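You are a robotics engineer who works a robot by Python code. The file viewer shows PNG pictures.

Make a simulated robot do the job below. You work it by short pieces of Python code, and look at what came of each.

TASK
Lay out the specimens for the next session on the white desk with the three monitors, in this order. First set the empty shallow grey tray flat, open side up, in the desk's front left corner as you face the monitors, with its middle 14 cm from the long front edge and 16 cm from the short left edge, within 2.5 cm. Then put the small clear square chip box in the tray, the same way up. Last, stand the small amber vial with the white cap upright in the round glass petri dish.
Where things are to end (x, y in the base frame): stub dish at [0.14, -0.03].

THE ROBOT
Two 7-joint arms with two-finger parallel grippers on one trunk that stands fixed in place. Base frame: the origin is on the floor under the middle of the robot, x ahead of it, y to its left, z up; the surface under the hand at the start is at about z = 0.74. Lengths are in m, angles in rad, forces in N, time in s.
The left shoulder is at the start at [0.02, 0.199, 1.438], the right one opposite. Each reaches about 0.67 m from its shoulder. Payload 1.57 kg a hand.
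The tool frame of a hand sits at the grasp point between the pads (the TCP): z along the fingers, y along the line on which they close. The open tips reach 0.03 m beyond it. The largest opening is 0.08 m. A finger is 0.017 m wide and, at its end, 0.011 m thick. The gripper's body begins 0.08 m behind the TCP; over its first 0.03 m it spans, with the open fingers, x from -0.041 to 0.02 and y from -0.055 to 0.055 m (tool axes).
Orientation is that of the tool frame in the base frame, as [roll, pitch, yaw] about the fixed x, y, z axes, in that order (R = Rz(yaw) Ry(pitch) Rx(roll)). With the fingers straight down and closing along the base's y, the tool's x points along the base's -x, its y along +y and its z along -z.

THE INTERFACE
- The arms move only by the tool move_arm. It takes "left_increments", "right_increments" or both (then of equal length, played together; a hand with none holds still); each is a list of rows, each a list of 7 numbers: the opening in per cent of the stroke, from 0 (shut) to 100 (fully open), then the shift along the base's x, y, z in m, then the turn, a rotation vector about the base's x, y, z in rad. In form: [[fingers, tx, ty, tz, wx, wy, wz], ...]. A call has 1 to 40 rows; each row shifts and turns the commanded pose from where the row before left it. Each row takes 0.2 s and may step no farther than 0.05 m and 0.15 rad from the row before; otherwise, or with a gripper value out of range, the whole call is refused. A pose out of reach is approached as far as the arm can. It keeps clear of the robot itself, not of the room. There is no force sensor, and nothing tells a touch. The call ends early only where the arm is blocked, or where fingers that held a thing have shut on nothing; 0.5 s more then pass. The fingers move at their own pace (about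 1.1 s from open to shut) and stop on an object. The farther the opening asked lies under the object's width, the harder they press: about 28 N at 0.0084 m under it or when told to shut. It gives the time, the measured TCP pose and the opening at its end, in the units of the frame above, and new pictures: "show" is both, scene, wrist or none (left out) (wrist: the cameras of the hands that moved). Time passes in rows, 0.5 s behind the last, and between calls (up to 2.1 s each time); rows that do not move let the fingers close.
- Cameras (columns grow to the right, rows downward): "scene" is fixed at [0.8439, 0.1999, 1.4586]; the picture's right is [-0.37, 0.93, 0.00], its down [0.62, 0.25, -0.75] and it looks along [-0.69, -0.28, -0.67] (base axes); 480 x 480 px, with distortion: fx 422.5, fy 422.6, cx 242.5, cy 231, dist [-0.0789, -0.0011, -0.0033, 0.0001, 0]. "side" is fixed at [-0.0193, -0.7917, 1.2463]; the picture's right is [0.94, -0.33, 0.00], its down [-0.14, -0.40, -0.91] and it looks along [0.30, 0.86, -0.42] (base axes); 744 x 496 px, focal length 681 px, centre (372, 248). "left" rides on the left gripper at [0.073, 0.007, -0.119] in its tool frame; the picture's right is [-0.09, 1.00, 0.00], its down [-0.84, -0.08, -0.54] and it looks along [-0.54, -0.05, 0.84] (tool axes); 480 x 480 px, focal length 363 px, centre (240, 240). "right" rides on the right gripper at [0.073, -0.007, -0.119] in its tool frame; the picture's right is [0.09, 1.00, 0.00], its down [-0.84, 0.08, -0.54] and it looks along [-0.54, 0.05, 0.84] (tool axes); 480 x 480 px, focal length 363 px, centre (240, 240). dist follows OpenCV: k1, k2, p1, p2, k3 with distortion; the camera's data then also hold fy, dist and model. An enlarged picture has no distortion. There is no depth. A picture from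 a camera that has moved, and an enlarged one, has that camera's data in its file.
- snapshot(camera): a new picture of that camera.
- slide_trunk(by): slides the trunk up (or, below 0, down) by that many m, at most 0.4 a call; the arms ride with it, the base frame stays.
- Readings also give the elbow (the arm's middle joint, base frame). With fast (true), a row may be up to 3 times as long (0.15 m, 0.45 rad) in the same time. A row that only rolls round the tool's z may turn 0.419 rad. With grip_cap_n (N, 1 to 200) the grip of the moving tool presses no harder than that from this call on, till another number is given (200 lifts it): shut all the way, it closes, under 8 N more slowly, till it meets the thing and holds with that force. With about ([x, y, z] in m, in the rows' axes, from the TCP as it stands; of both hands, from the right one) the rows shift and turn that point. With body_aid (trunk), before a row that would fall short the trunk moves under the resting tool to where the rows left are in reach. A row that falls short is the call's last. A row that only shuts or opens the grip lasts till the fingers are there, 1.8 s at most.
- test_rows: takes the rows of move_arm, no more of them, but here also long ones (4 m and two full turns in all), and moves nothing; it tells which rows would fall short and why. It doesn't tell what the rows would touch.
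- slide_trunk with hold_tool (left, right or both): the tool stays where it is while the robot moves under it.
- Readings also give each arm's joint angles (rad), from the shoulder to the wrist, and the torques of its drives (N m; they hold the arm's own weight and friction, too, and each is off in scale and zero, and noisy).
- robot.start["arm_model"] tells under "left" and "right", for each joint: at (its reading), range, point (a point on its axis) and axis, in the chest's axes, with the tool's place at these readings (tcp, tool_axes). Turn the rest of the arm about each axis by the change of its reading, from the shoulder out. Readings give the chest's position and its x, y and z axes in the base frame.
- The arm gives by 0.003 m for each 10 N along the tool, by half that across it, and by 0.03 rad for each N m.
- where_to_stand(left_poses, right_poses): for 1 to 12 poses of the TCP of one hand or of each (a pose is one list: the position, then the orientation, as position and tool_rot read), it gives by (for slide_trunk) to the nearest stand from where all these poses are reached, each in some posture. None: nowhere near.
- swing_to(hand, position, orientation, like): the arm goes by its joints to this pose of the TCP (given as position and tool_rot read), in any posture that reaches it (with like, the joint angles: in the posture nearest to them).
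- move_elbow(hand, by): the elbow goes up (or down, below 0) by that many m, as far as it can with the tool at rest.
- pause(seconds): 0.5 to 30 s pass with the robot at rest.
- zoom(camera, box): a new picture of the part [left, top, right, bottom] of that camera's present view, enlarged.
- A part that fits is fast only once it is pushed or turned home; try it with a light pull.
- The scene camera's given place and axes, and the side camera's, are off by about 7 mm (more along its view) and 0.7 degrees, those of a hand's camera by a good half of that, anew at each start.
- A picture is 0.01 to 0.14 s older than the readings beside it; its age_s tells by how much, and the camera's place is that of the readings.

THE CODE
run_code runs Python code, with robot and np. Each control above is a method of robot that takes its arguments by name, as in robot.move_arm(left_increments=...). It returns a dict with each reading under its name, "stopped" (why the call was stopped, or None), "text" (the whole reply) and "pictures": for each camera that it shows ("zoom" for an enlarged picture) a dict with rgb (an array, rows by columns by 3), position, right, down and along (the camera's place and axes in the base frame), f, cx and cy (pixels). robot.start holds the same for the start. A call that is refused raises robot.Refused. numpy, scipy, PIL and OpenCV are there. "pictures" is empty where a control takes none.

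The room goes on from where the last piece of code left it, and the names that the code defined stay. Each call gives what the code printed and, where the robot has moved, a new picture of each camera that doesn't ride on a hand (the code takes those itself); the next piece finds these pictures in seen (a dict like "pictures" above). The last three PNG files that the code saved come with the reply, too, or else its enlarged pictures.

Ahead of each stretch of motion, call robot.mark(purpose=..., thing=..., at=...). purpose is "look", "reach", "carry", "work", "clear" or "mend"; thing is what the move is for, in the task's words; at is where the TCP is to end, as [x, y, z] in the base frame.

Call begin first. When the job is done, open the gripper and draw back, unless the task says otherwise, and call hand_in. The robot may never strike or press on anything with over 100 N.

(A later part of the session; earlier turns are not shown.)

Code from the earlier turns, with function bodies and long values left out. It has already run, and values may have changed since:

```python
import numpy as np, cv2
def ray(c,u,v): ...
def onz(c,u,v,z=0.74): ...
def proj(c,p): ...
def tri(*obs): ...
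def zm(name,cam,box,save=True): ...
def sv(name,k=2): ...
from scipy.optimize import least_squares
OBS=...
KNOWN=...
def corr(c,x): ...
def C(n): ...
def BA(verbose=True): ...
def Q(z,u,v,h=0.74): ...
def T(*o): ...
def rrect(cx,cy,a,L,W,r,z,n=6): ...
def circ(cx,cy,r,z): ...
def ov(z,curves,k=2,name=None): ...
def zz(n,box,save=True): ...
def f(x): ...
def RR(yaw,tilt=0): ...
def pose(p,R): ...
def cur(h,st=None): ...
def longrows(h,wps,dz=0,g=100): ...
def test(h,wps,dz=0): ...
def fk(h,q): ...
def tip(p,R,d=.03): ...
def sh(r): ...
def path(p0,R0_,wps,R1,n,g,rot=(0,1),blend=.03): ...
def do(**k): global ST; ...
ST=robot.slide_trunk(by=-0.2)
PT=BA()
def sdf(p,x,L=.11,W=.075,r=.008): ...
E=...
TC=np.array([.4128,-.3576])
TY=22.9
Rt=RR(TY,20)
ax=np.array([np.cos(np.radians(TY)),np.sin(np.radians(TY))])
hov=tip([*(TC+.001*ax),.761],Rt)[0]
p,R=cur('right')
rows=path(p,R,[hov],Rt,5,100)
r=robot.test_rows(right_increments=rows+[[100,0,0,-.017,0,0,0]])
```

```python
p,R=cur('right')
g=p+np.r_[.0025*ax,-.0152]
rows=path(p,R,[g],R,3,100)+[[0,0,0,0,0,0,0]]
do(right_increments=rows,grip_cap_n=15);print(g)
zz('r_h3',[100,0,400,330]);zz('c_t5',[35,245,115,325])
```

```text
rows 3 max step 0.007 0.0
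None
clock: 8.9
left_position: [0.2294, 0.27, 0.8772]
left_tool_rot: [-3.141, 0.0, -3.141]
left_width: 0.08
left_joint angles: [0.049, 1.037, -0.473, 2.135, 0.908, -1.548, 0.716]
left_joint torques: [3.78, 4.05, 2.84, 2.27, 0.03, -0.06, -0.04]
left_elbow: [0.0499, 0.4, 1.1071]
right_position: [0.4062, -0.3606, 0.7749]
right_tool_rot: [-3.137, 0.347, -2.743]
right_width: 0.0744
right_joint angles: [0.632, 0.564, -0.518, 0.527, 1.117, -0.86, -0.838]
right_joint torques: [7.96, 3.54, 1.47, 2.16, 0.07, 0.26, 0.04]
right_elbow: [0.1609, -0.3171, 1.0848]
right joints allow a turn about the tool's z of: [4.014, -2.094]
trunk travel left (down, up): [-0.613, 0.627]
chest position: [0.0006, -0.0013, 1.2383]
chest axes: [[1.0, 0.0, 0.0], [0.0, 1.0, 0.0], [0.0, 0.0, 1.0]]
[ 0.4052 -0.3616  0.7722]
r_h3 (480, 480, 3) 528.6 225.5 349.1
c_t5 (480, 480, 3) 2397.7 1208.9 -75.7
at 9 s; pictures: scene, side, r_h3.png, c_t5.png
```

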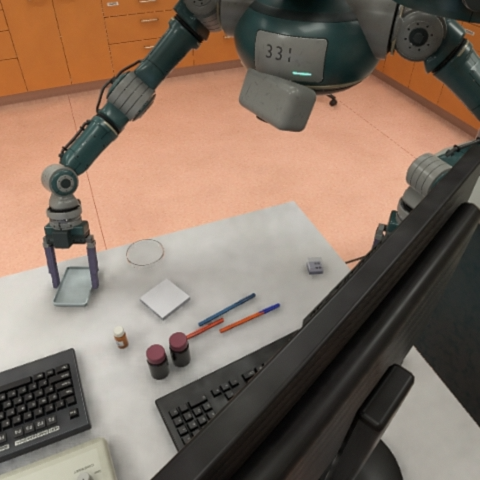

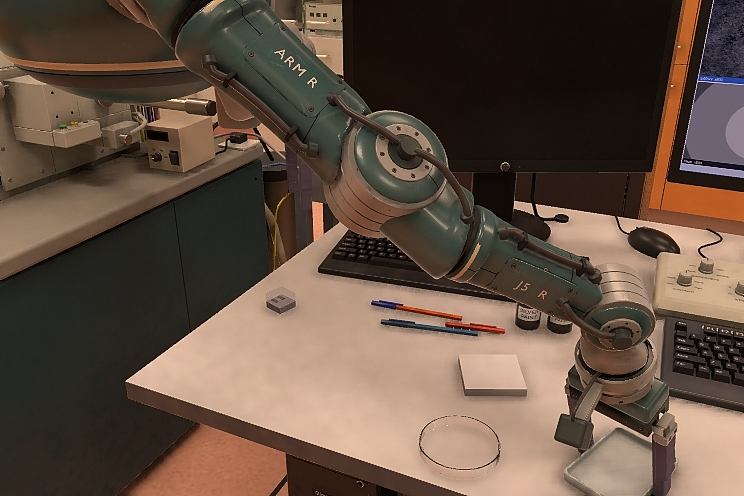

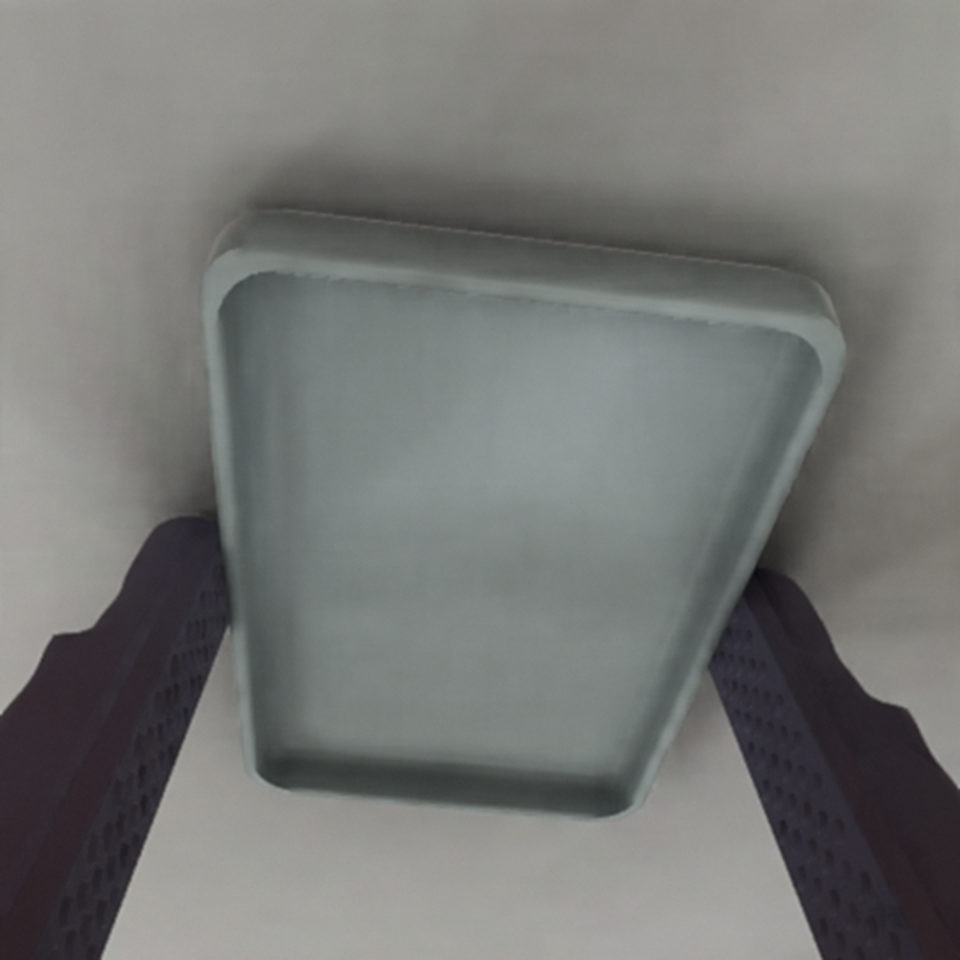

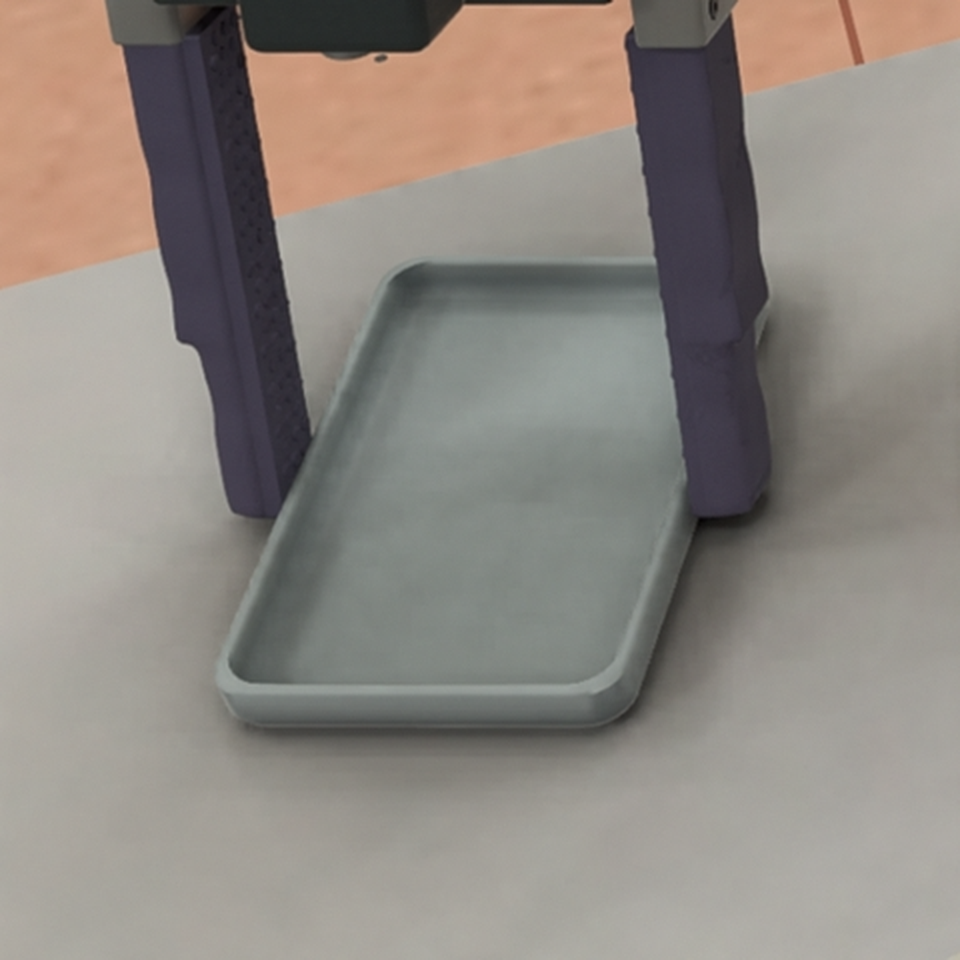

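```python
pg,Rg=cur('right')
TGT=np.array([.1415,-.0268])
Rp=RR(45,20);off=Rg.T@(np.r_[TC,.74]-pg);pp=np.r_[TGT,.74]-Rp@off;print(pp)
robot.mark(purpose='carry',thing='shallow grey tray',at=list(map(float,pp)))
up=pg+[-.008,.008,.036]
rows=path(pg,Rg,[up],Rg,4,0)
rows2=path(up,Rg,[(up+pp)/2+[0,0,.024],pp+[0,0,.03],pp+[0,0,.002]],Rp,16,0,rot=(0,.8))
r=robot.test_rows(right_increments=rows+rows2);print(r['text'])
do(right_increments=rows)
zz('r_h4',[100,0,400,330])
```

```text
[ 0.1366 -0.0322  0.7749]
rows 4 max step 0.013 0.0
rows 16 max step 0.041 0.045
every row is in reach
None
clock: 10.1
left_position: [0.2291, 0.2698, 0.8764]
left_tool_rot: [-3.141, 0.0, -3.141]
left_width: 0.08
left_joint angles: [0.049, 1.037, -0.473, 2.135, 0.908, -1.548, 0.716]
left_joint torques: [3.74, 3.92, 2.8, 2.35, -0.01, -0.07, -0.03]
left_elbow: [0.0499, 0.4, 1.1071]
right_position: [0.3969, -0.352, 0.8092]
right_tool_rot: [-3.137, 0.347, -2.742]
right_width: 0.0744
right_joint angles: [0.463, 0.738, -0.517, 1.023, 1.051, -0.988, -0.511]
right_joint torques: [6.66, 4.91, 2.95, 1.88, 0.18, 0.19, -0.05]
right_elbow: [0.1227, -0.3518, 1.0838]
right joints allow a turn about the tool's z of: [4.712, -2.443]
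trunk travel left (down, up): [-0.613, 0.627]
chest position: [0.0006, -0.0013, 1.2383]
chest axes: [[1.0, 0.0, -0.0001], [0.0, 1.0, 0.0], [0.0001, 0.0, 1.0]]
r_h4 (480, 480, 3) 528.6 225.5 349.1
at 10 s; pictures: scene, side, r_h4.png
```

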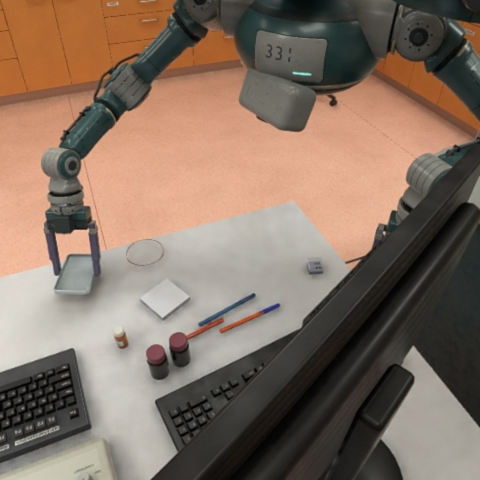

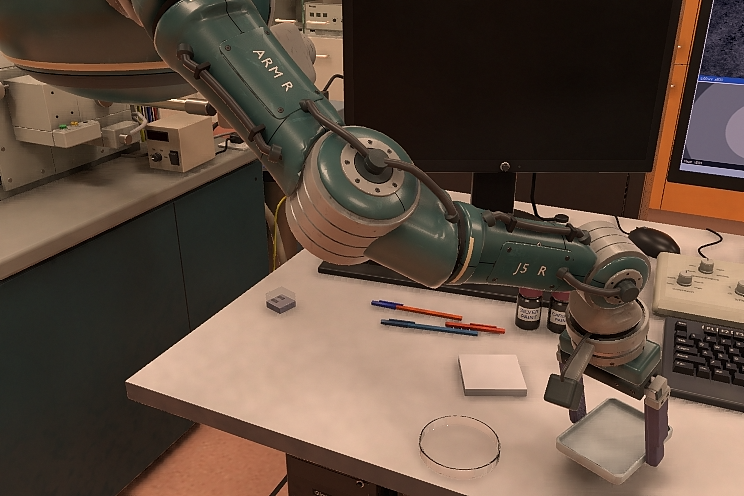

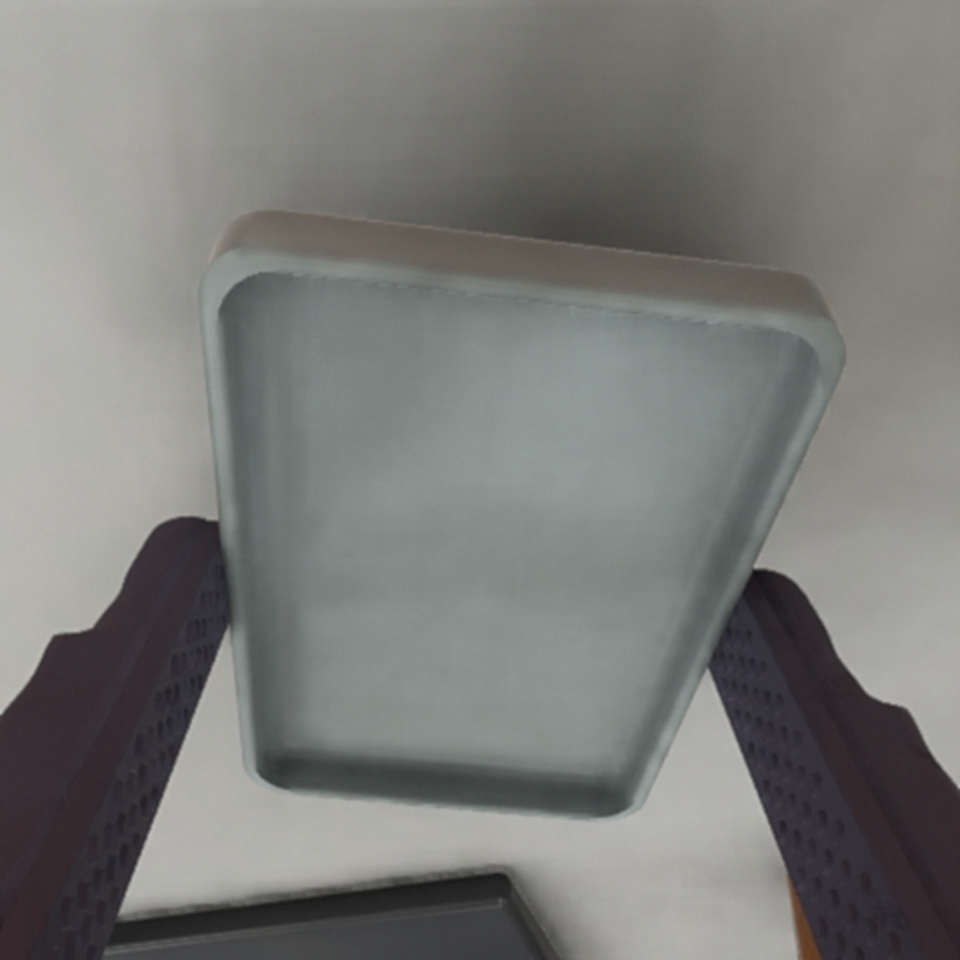

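```python
p,R=cur('right')
rows=path(p,R,[(p+pp)/2+[0,0,.026],pp+[0,0,.03],pp+[0,0,-.0003]],Rp,16,0,rot=(0,.8))
r=robot.test_rows(right_increments=rows);print(r['text'])
if r['text'].startswith('every'):
    do(right_increments=rows);print(pp)
    zz('r_h5',[100,0,400,330]);zz('s_p1',[230,280,410,400])
```

```text
rows 16 max step 0.041 0.045
every row is in reach
None
clock: 13.8
left_position: [0.2293, 0.2698, 0.8765]
left_tool_rot: [-3.141, 0.0, -3.141]
left_width: 0.08
left_joint angles: [0.049, 1.038, -0.471, 2.136, 0.909, -1.55, 0.717]
left_joint torques: [3.62, 4.03, 2.83, 2.19, 0.03, -0.04, -0.06]
left_elbow: [0.0516, 0.4001, 1.1093]
right_position: [0.1362, -0.0341, 0.7737]
right_tool_rot: [3.141, 0.352, -2.35]
right_width: 0.0744
right_joint angles: [-0.241, 0.417, -1.004, 1.974, -0.086, -1.159, 0.288]
right_joint torques: [0.91, -0.78, 0.0, 3.94, -0.02, 0.23, -0.06]
right_elbow: [-0.0215, -0.2772, 1.0128]
right joints allow a turn about the tool's z of: [1.92, -4.712]
trunk travel left (down, up): [-0.613, 0.627]
chest position: [0.0006, 0.0002, 1.2379]
chest axes: [[1.0, 0.0, 0.0], [0.0, 1.0, 0.0], [0.0, 0.0, 1.0]]
[ 0.1366 -0.0322  0.7749]
r_h5 (480, 480, 3) 528.6 225.5 349.1
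s_p1 (496, 744, 3) 2816.3 586.9 -132.3
at 14 s; pictures: scene, side, r_h5.png, s_p1.png
```

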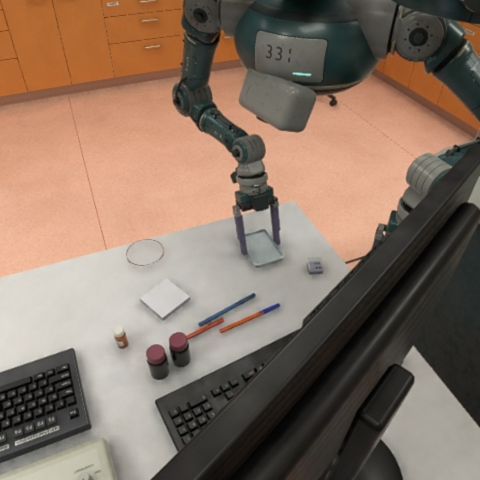

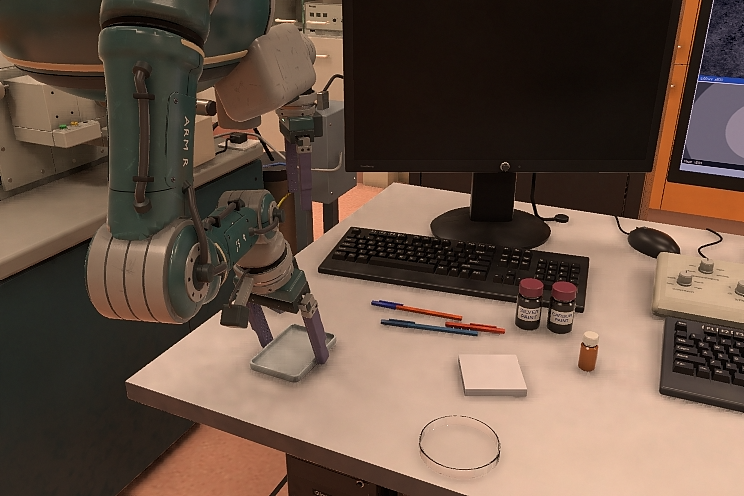

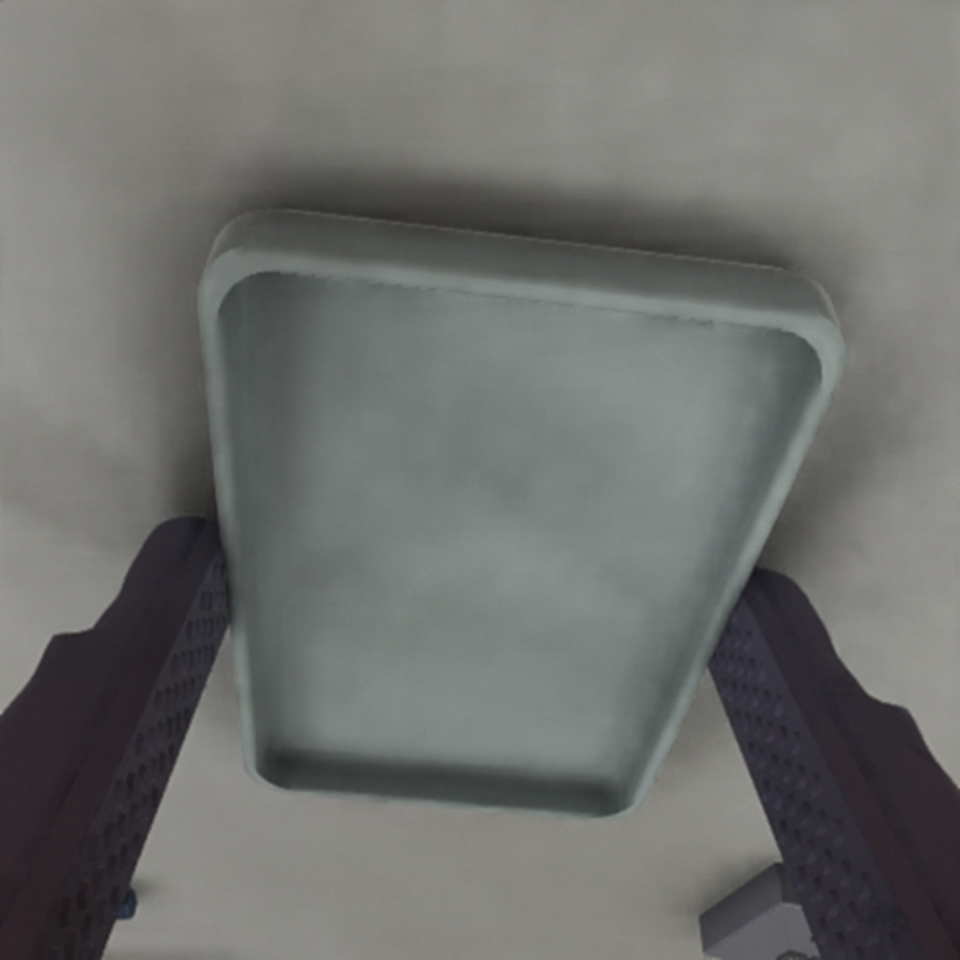

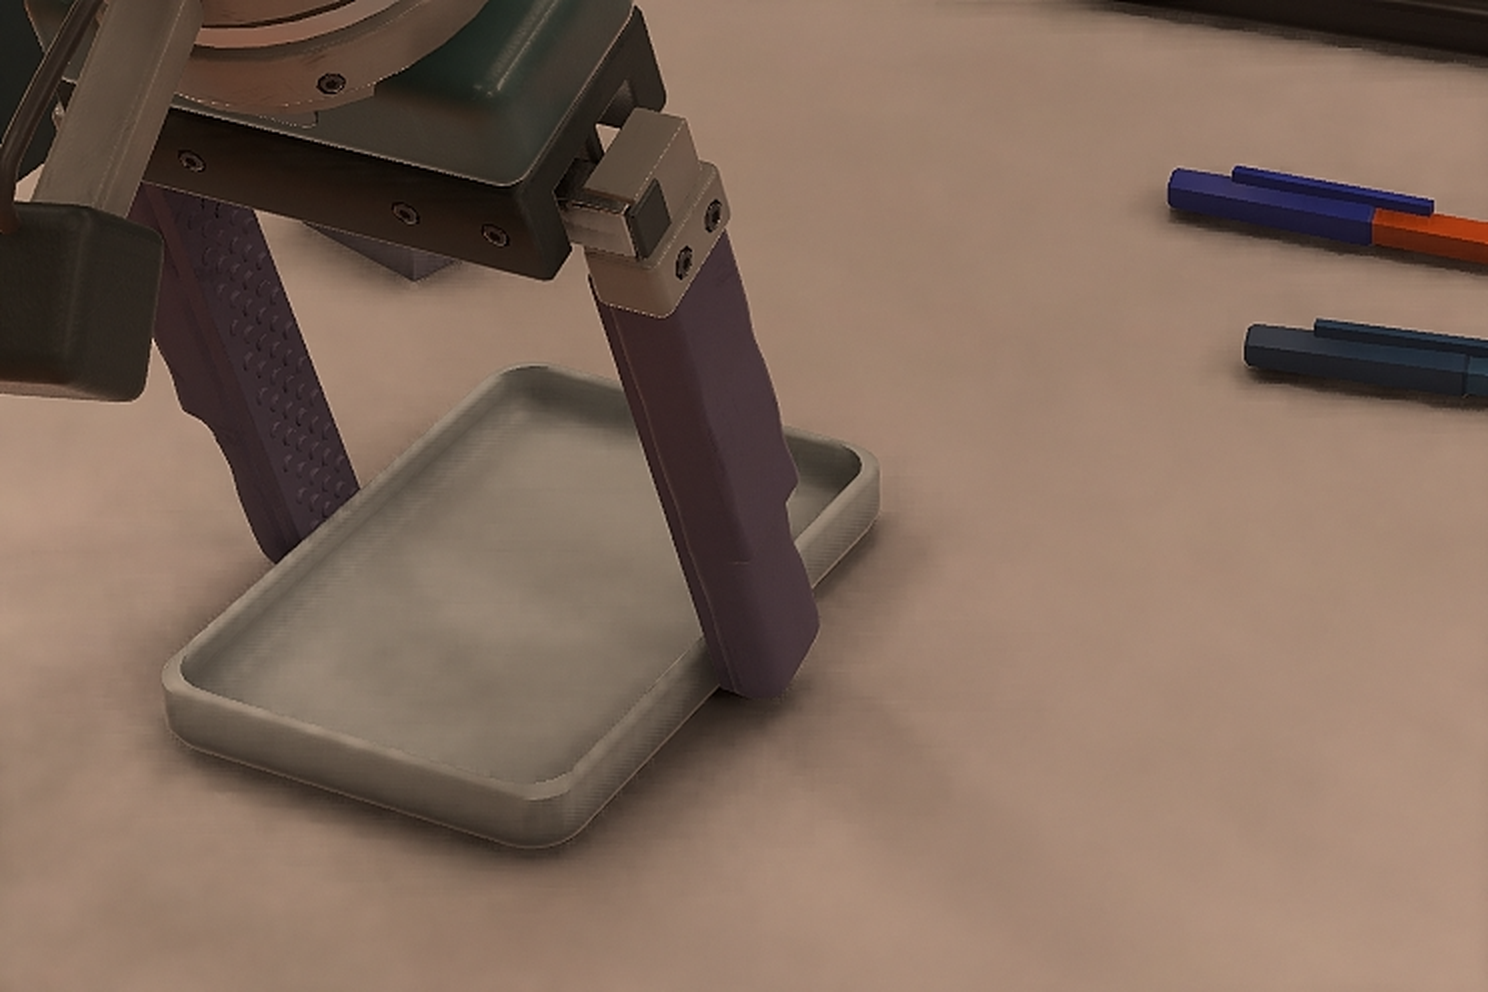

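```python
print('bottles',T(('s_pen',1331,353),('c_tray',658,855)),T(('s_pen',1125,332),('c_tray',811,768)),'kbd corner',Q('r_tray',408,780))
VI=np.array([.4972,-.182]);Rv=RR(0,38)
pv=tip([*VI,.764],Rv,.02)[0];wait=pv-.07*Rv[:,2];print(pv,wait)
p,R=cur('right')
n=15
rows=[[100,0,0,0,0,0,0]]+path(p,R,[p+[-.004,-.004,.036],wait],Rv,n,[100]*6+[90,80,70,60]+[55]*5,rot=(.2,1),blend=.02)
r=robot.test_rows(right_increments=rows+[[55,*map(float,pv-wait),0,0,0]]);print(r['text'])
if r['text'].startswith('every'):
    robot.mark(purpose='clear',thing='shallow grey tray',at=list(map(float,wait)))
    do(right_increments=rows)
    zz('s_p2',[230,280,410,400],False);zz('c_p2',[230,195,340,305],False);zz('r_v1',[100,60,400,360],False)
    BX=np.array([.1577,.1097]);BY=27.3
    cu=[rrect(*TGT,np.radians(45),.11,.075,.008,.7512),rrect(*BX,np.radians(BY),.0315,.0315,.001,.7633),rrect(*BX,np.radians(BY),.0315,.0315,.001,.74)]
    ov('s_p2',cu);ov('c_p2',cu);ov('r_v1',[circ(*VI,.0095,.7895),circ(*VI,.011,.741),circ(*VI,.011,.774)])
```

```text
bottles (array([ 0.5197, -0.0863,  0.8077]), [0.0002, 0.0002]) (array([ 0.4815, -0.0621,  0.8078]), [0.0, 0.0]) kbd corner [ 0.5485 -0.2621  0.74  ]
[ 0.4849 -0.182   0.7798] [ 0.4418 -0.182   0.8349]
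rows 15 max step 0.037 0.105
every row is in reach
None
clock: 17.6
left_position: [0.2292, 0.2699, 0.8765]
left_tool_rot: [-3.141, 0.0, -3.141]
left_width: 0.08
left_joint angles: [0.049, 1.038, -0.471, 2.136, 0.908, -1.55, 0.717]
left_joint torques: [3.96, 3.93, 2.86, 2.15, 0.06, -0.07, -0.07]
left_elbow: [0.0516, 0.4001, 1.1093]
right_position: [0.4431, -0.1801, 0.836]
right_tool_rot: [-3.141, 0.658, 3.14]
right_width: 0.0448
right_joint angles: [0.279, 0.293, -0.456, 1.457, 0.096, -0.991, 0.478]
right_joint torques: [6.81, 1.48, 1.78, 3.38, -0.15, 0.51, -0.08]
right_elbow: [0.1079, -0.2579, 1.021]
right joints allow a turn about the tool's z of: [1.745, -5.236]
trunk travel left (down, up): [-0.613, 0.627]
chest position: [0.0006, 0.0003, 1.2379]
chest axes: [[1.0, 0.0, 0.0], [0.0, 1.0, 0.0001], [0.0, -0.0001, 1.0]]
s_p2 (496, 744, 3) 2816.3 586.9 -132.3
c_p2 (480, 480, 3) 1829.5 54.2 156.2
r_v1 (480, 480, 3) 581.5 224.0 288.0
at 18 s; pictures: scene, side, s_p2.png, c_p2.png, r_v1.png
```

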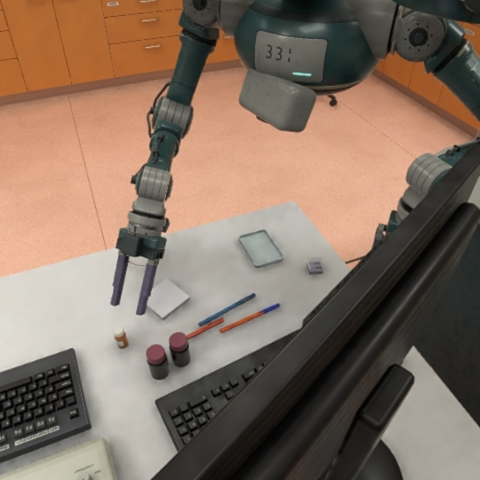

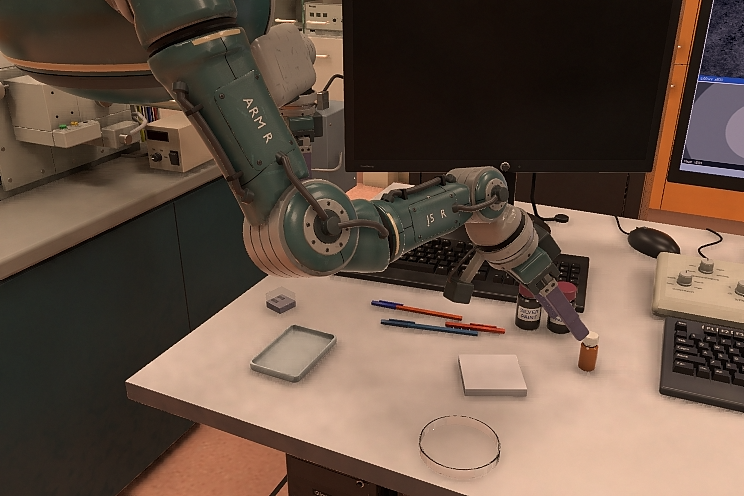

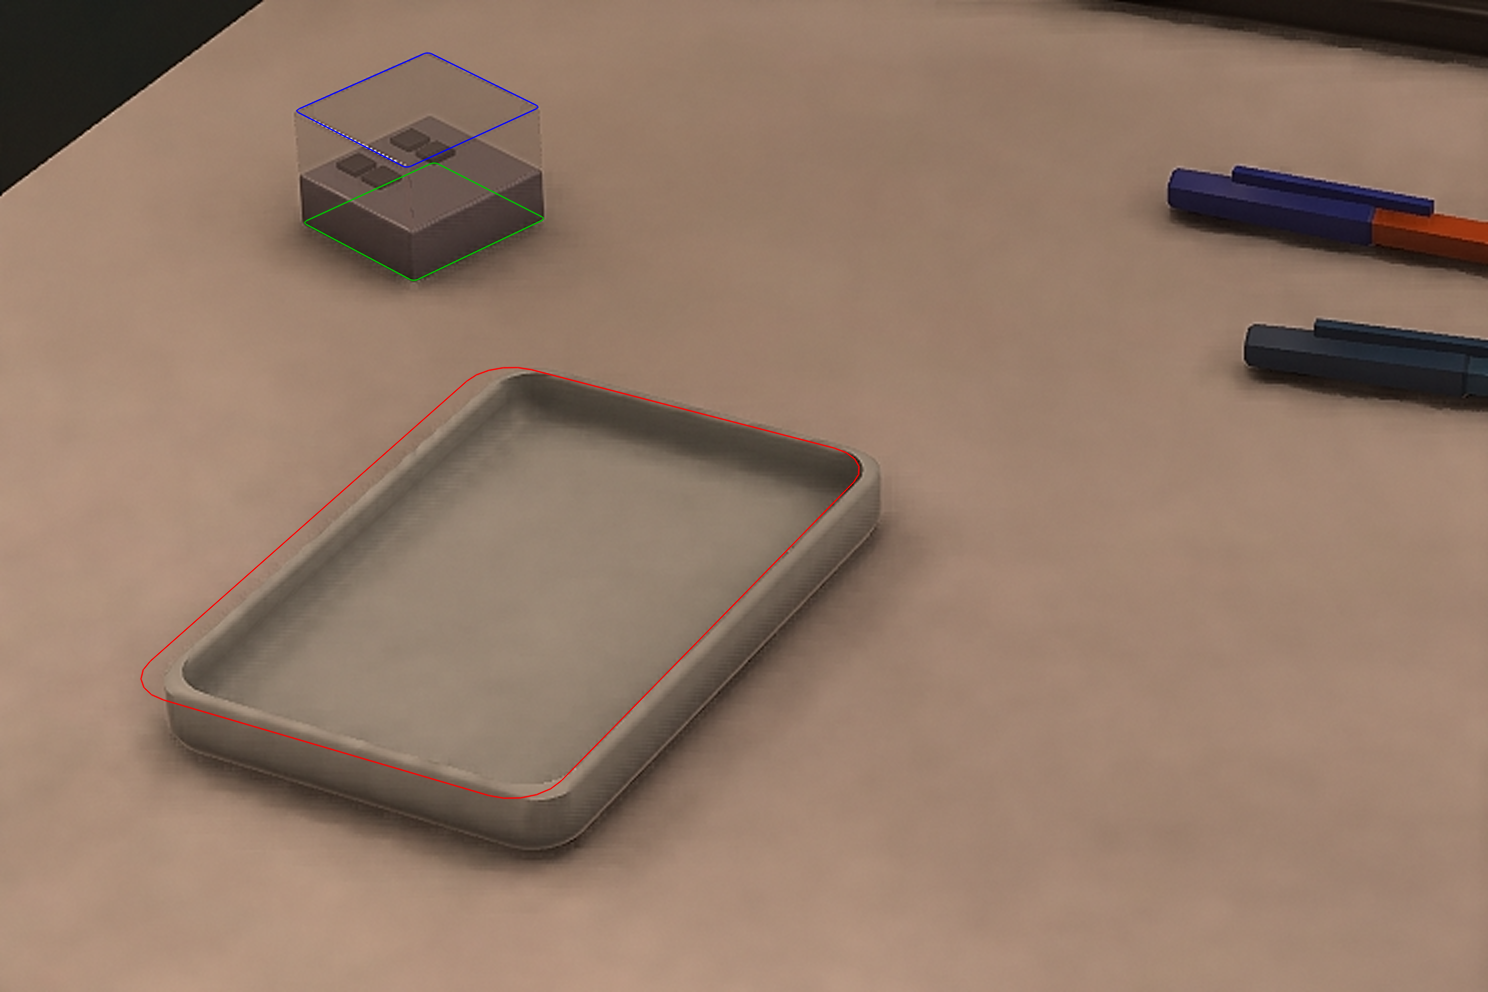

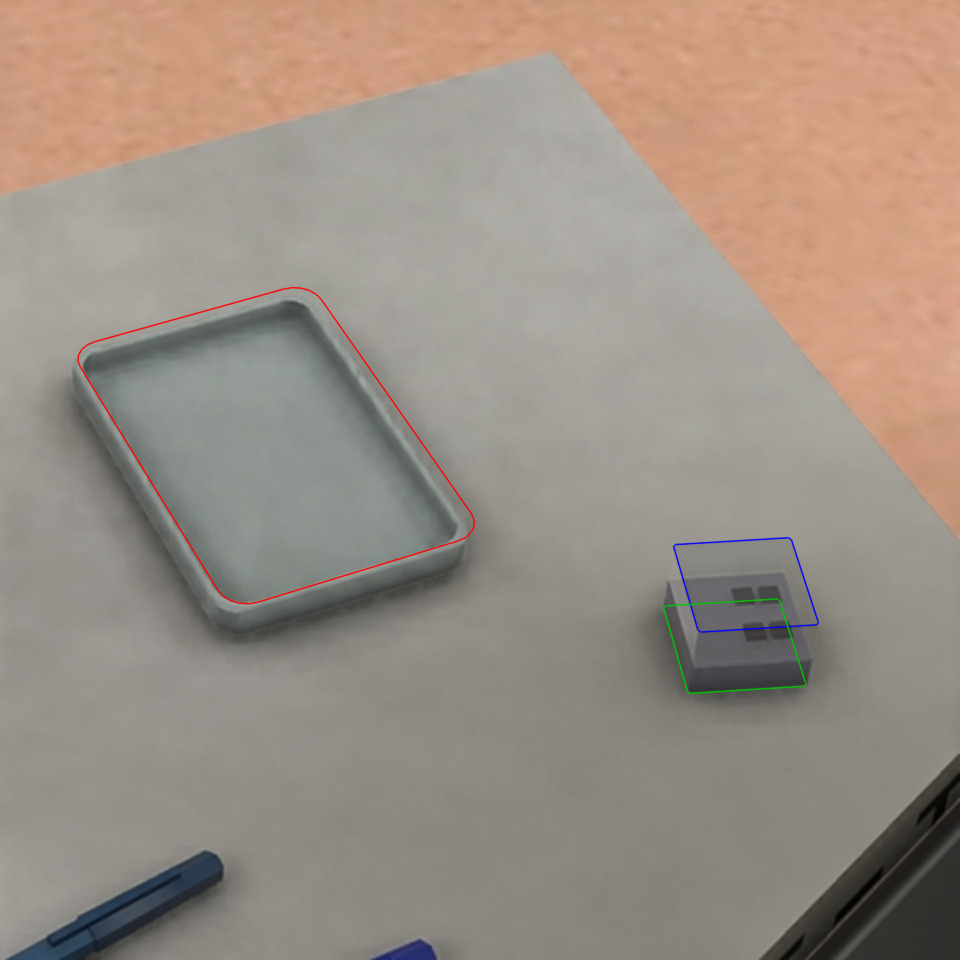

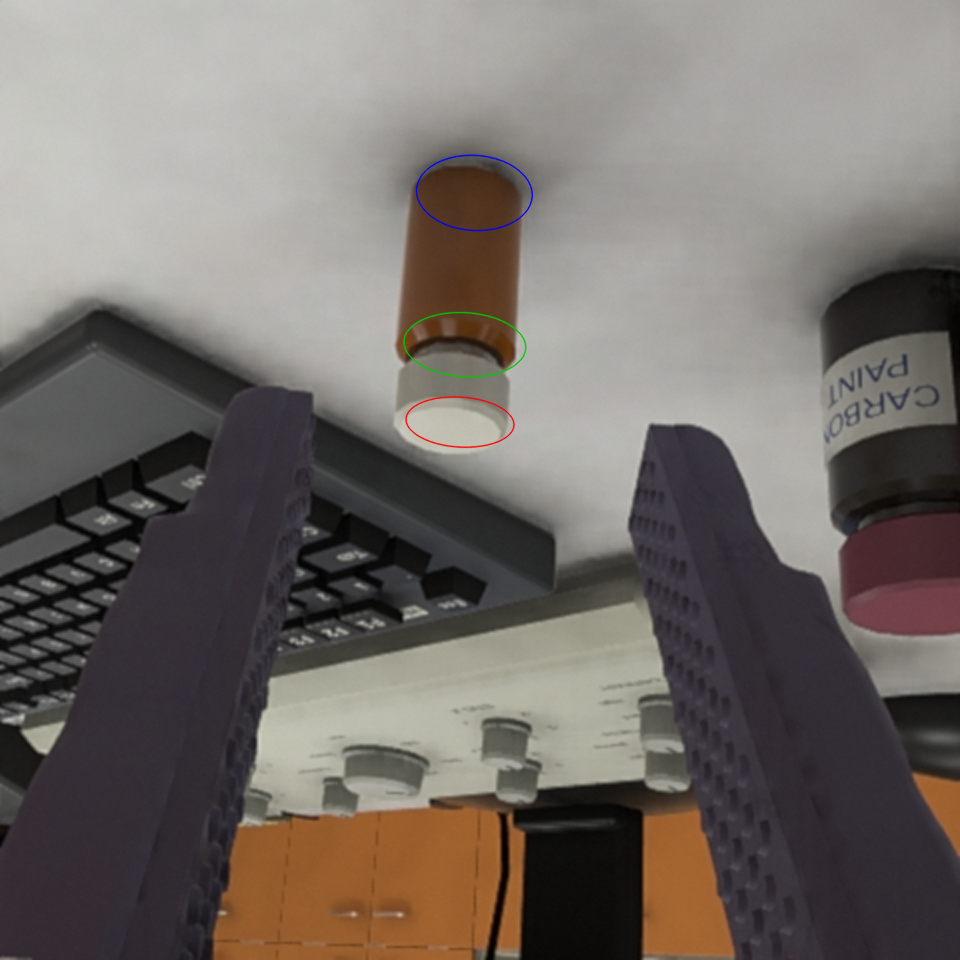

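```python
TN=np.array([.1445,-.0283])
Rb=RR(BY-90,20);fb=np.array([np.cos(np.radians(BY-90)),np.sin(np.radians(BY-90))])
pb=tip([*(BX+.003*fb),.7462],Rb)[0];hb=pb-.03*Rb[:,2]
Rb2=RR(-45,20);offb=Rb.T@(np.r_[BX,.74]-pb);pb2=np.r_[TN,.7425]-Rb2@offb;print(pb,pb2)
p,R=cur('left')
rows=path(p,R,[hb-.02*Rb[:,2],hb],Rb,13,[95,90,85,80,75,70]+[65]*7)
more=path(hb,Rb,[pb],Rb,3,65)+path(pb,Rb,[pb+[0,0,.034],pb2+[0,0,.032],pb2],Rb2,10,65,blend=.02)
r=robot.test_rows(left_increments=rows+more);print(r['text'])
if r['text'].startswith('every'):
    robot.mark(purpose='reach',thing='small clear square chip box',at=list(map(float,pb)))
    do(left_increments=rows);print(hb)
    zz('l_b1',[80,20,400,340],False);zz('s_b1',[230,240,350,320],False)
    cu=[rrect(*TN,np.radians(45),.11,.075,.008,.7512),rrect(*BX,np.radians(BY),.0315,.0315,.001,.7633),rrect(*BX,np.radians(BY),.0315,.0315,.001,.74)]
    ov('l_b1',cu);ov('s_b1',cu)
```

```text
[0.1544 0.1162 0.7744] [ 0.1394 -0.0232  0.7769]
rows 13 max step 0.022 0.132
rows 3 max step 0.014 0.0
rows 10 max step 0.028 0.046
every row is in reach
None
clock: 20.6
left_position: [0.1503, 0.1253, 0.803]
left_tool_rot: [-3.141, 0.35, 2.044]
left_width: 0.0519
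left_joint angles: [-0.124, 0.897, -0.958, 2.19, 0.363, -1.007, -0.002]
left_joint torques: [1.94, 1.95, 0.98, 3.2, 0.0, 0.29, -0.06]
left_elbow: [0.0125, 0.3702, 1.0695]
right_position: [0.4431, -0.1804, 0.8361]
right_tool_rot: [-3.141, 0.658, -3.141]
right_width: 0.0448
right_joint angles: [0.279, 0.295, -0.456, 1.457, 0.096, -0.991, 0.478]
right_joint torques: [6.45, 1.15, 1.72, 3.55, -0.2, 0.44, -0.02]
right_elbow: [0.1079, -0.2579, 1.021]
left joints allow a turn about the tool's z of: [4.189, -3.491]
trunk travel left (down, up): [-0.613, 0.627]
chest position: [0.0006, 0.0002, 1.2379]
chest axes: [[1.0, 0.0, 0.0], [0.0, 1.0, 0.0001], [0.0, -0.0001, 1.0]]
[0.1497 0.1253 0.8026]
l_b1 (480, 480, 3) 545.1 240.0 330.0
s_b1 (496, 744, 3) 4224.5 880.4 49.6
at 21 s; pictures: scene, side, l_b1.png, s_b1.png
```

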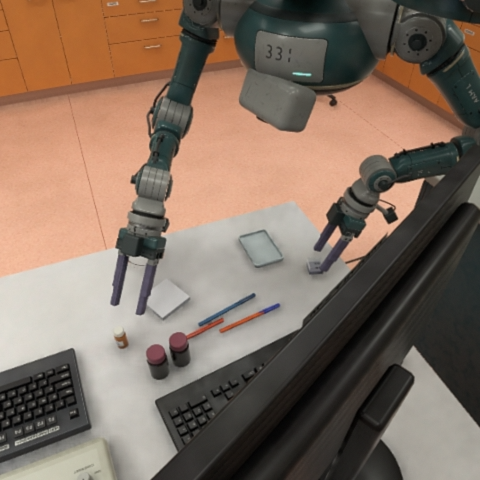

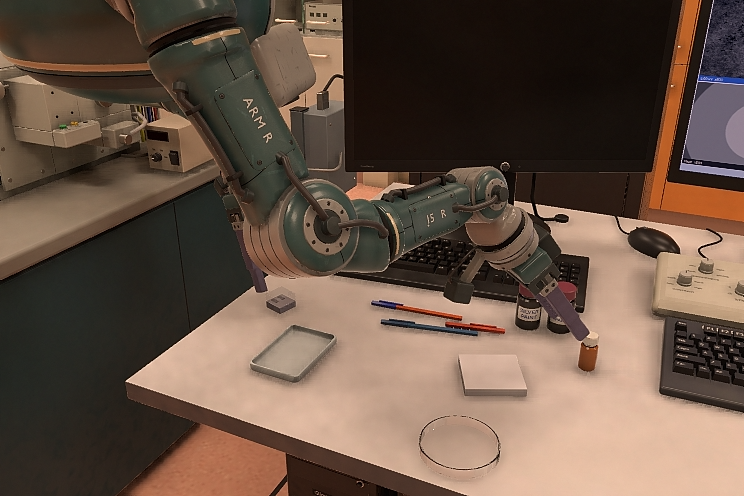

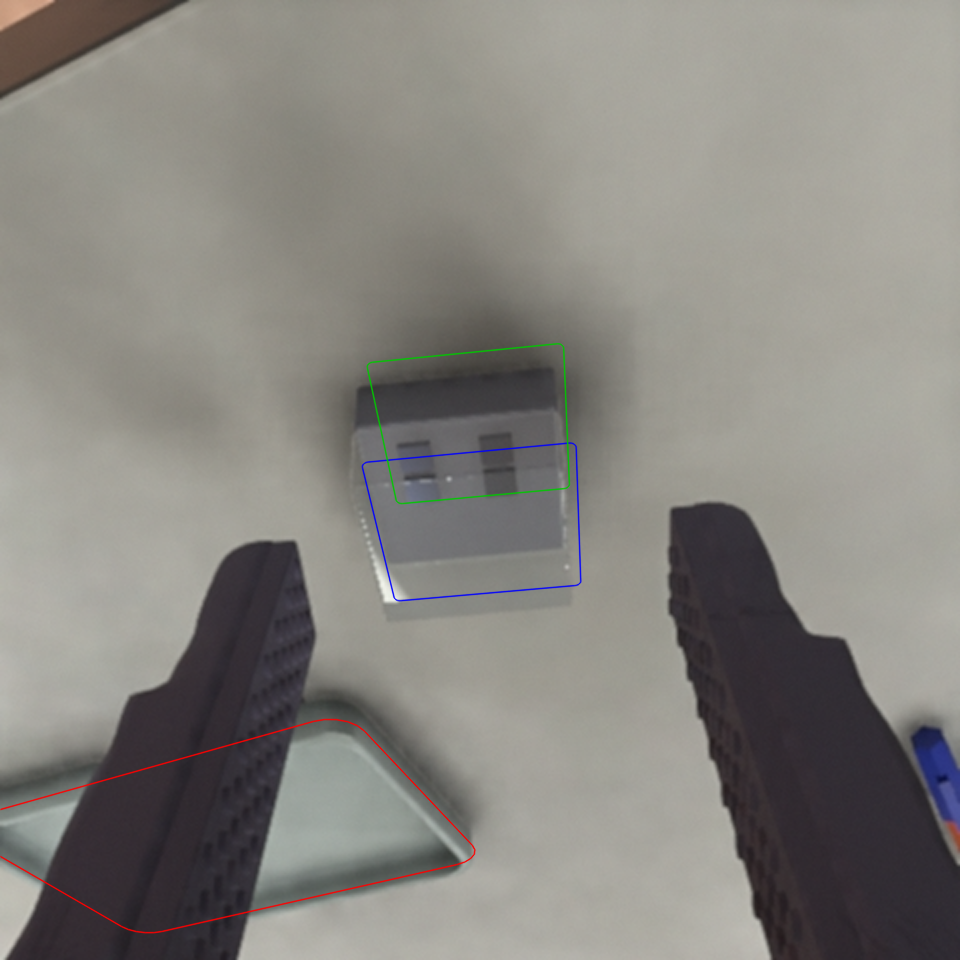

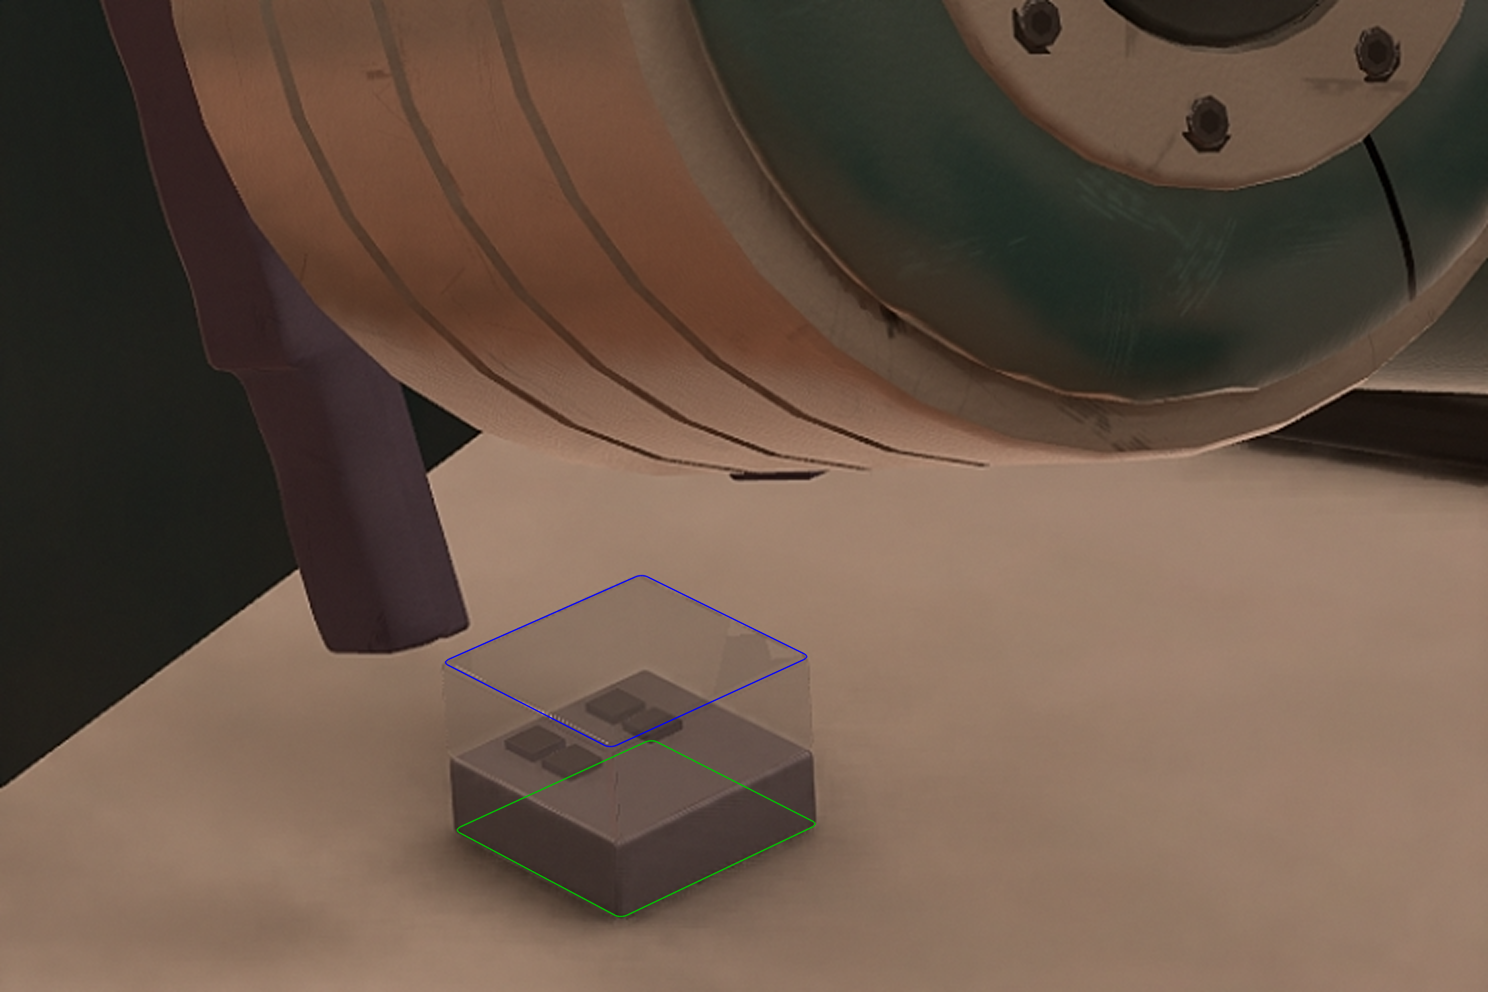

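```python
p,R=cur('left');w=ST['left_width']/2
for n,(sx,sy) in dict(k1=(1,-1),k2=(-1,-1),k3=(1,1),k4=(-1,1)).items():
    KNOWN[n]=p+R@np.array([sx*.0085,sy*w,.03]); print(n,proj(C('l_b1'),KNOWN[n])*2,proj(C('s_b1'),KNOWN[n])*2)
OBS['k1']=[('l_b1',296,542)];OBS['k2']=[('l_b1',316,634),('s_b1',469,626)];OBS['k3']=[('l_b1',671,508)]
OBS['ch1'].append(('l_b1',416,455));OBS['ch2'].append(('l_b1',421,490));OBS['ch3'].append(('l_b1',497,447));OBS['ch4'].append(('l_b1',500,482))
OBS['cap'].append(('r_v1',451,428))
PT=BA()
```

```text
k1 [293.3067 514.0078] [378.4911 628.6392]
k2 [314.6293 616.292 ] [459.7184 628.8732]
k3 [658.0455 481.151 ] [709.3855 485.7122]
k4 [659.2062 587.0457] [791.8472 484.2394]
padA [ 0.3188 -0.184   0.7505] [-0.2  0.5] [ 0.1 -0.1] [-0.3  0.1]
padB [ 0.3449 -0.1129  0.7505] [ 0.5 -0. ] [-0.1 -0.3] [0.2 0.2]
padC [ 0.4155 -0.1388  0.751 ] [ 0.9 -0.2] [-0.6 -0.2] [0.2 0.2]
padD [ 0.3899 -0.2098  0.7506] [-0.4  0.3] [0.1 0.1] [-0.4 -0.4] [-0.4 -0.4]
cap [ 0.4958 -0.1831  0.7898] [ 0.2 -0.4] [-1.2 -0.9] [1.  0.2] [0.  2.3] [ 1.2 -1.5]
ch1 [0.1454 0.1142 0.7519] [0.1 0.3] [ 0.4 -0. ] [ 0.1 -0.4] [-0.1  0.5]
ch2 [0.1487 0.1078 0.7519] [-0. -0.] [-0.3 -0. ] [-0.  -0.4] [ 0.6 -0.6]
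ch3 [0.1568 0.1201 0.7518] [-0.3  0.2] [0.3 0.1] [-0.3 -0.2] [0.1 0.4]
ch4 [0.1599 0.1139 0.7519] [-0.1  0. ] [-0.1  0.2] [-0.1 -0.6] [ 0.3 -0.5]
corner [-0.0722 -0.0103  0.7392] [-0.  0.] [-0. -0.]
oclip [0.3268 0.0362 0.751 ] [-0.6 -0.4] [0.3 0.5] [-0.1 -0.2] [-0.   0.2]
bclip [ 0.3233 -0.0172  0.7505] [-0.8  0.4] [0.3 0.6] [-0.1  0.4] [0.4 0.1]
bclip2 [0.2914 0.0035 0.751 ] [0.2 0.6] [-0.  0.] [-0.2 -0.1] [-0.1 -0.4]
oend [ 0.3963 -0.0203  0.7444] [-0.  -0.6] [-0.5  0.8] [-1. -1.] [-0.7  0.1]
rend [ 0.3674 -0.0265  0.7438] [ 0.2 -0.2] [0.1 0.1] [ 0.7 -0.8] [-0.3 -0.8]
kC [0.3483 0.1886 0.7636] [ 0. -0.] [ 0. -0.]
kCtrl [0.468  0.0726 0.7628] [ 0.3 -0.2] [0.3 0.1]
farcorner [0.5293 0.5906 0.7382] [-0.   0.2] [-0.1  0.1]
f1 [ 0.2665 -0.2754  1.0401] [0.4 0.3]
f2 [ 0.25   -0.2755  1.0396] [ 0.6 -0.1]
f3 [ 0.2658 -0.1943  1.0393] [-0.3  0.1] [-0.  -0.2]
f4 [ 0.2491 -0.1944  1.0397] [0.1 0.1]
g1 [0.2211 0.3092 1.0468] [0.4 0.2]
g2 [0.2379 0.3092 1.0468] [0.5 0.2]
h1 [ 0.4424 -0.3381  0.7654] [0.  0.2] [-0. -0.] [-0.1 -0. ]
h2 [ 0.4558 -0.3317  0.7712] [-0.2  0.4] [0.3 0.3]
h3 [ 0.4082 -0.2639  0.7663] [-0.5 -0.1]
h4 [ 0.4215 -0.2579  0.7717] [-0.8  0.5] [0.3 0.2]
k1 [0.1286 0.1107 0.7727] [-0.  -0.3]
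k2 [0.1355 0.0973 0.7777] [-0.  0.] [0. 0.]
k3 [0.1759 0.1353 0.7726] [-0.4 -0.2]
r [-0.004  -0.0006  0.0001  0.0057 -0.0015 -0.004 ]
l [ 0.001  -0.0059  0.0046 -0.0008 -0.0046  0.0019]
c [-0.0004  0.0006  0.0138 -0.0009  0.0054 -0.0106]
s [-0.0003 -0.0071 -0.0016  0.0064  0.0054  0.0018]
at 21 s; pictures: none, as the robot has not moved
```

```python
BX=np.array([.1562,.1094])
pb=tip([*(BX+.003*fb),.7452],Rb)[0]
p,R=cur('left')
do(left_increments=path(p,R,[pb],Rb,4,[65,60,55,55])+[[0,0,0,0,0,0,0]],grip_cap_n=10);print(pb)
zz('l_b2',[130,100,370,340]);zz('s_b2',[230,260,350,340])
```

```text
rows 4 max step 0.011 0.001
None
clock: 23.3
left_position: [0.1529, 0.1148, 0.7739]
left_tool_rot: [-3.141, 0.349, 2.051]
left_width: 0.0318
left_joint angles: [-0.115, 0.799, -0.986, 2.04, 0.325, -0.946, -0.026]
left_joint torques: [1.72, 1.8, 0.99, 3.44, 0.03, 0.22, -0.05]
left_elbow: [0.0127, 0.3532, 1.0553]
right_position: [0.4431, -0.1806, 0.8361]
right_tool_rot: [-3.141, 0.658, -3.141]
right_width: 0.0448
right_joint angles: [0.281, 0.295, -0.456, 1.457, 0.096, -0.991, 0.478]
right_joint torques: [6.43, 0.9, 1.6, 3.68, -0.21, 0.47, -0.01]
right_elbow: [0.1079, -0.2579, 1.021]
left joints allow a turn about the tool's z of: [4.363, -3.316]
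trunk travel left (down, up): [-0.613, 0.627]
chest position: [0.0006, 0.0002, 1.2379]
chest axes: [[1.0, 0.0, 0.0], [0.0, 1.0, 0.0], [0.0, 0.0, 1.0]]
[0.1529 0.1159 0.7734]
l_b2 (480, 480, 3) 726.8 220.0 280.0
s_b2 (496, 744, 3) 4224.5 880.4 -74.4
at 23 s; pictures: scene, side, l_b2.png, s_b2.png
```

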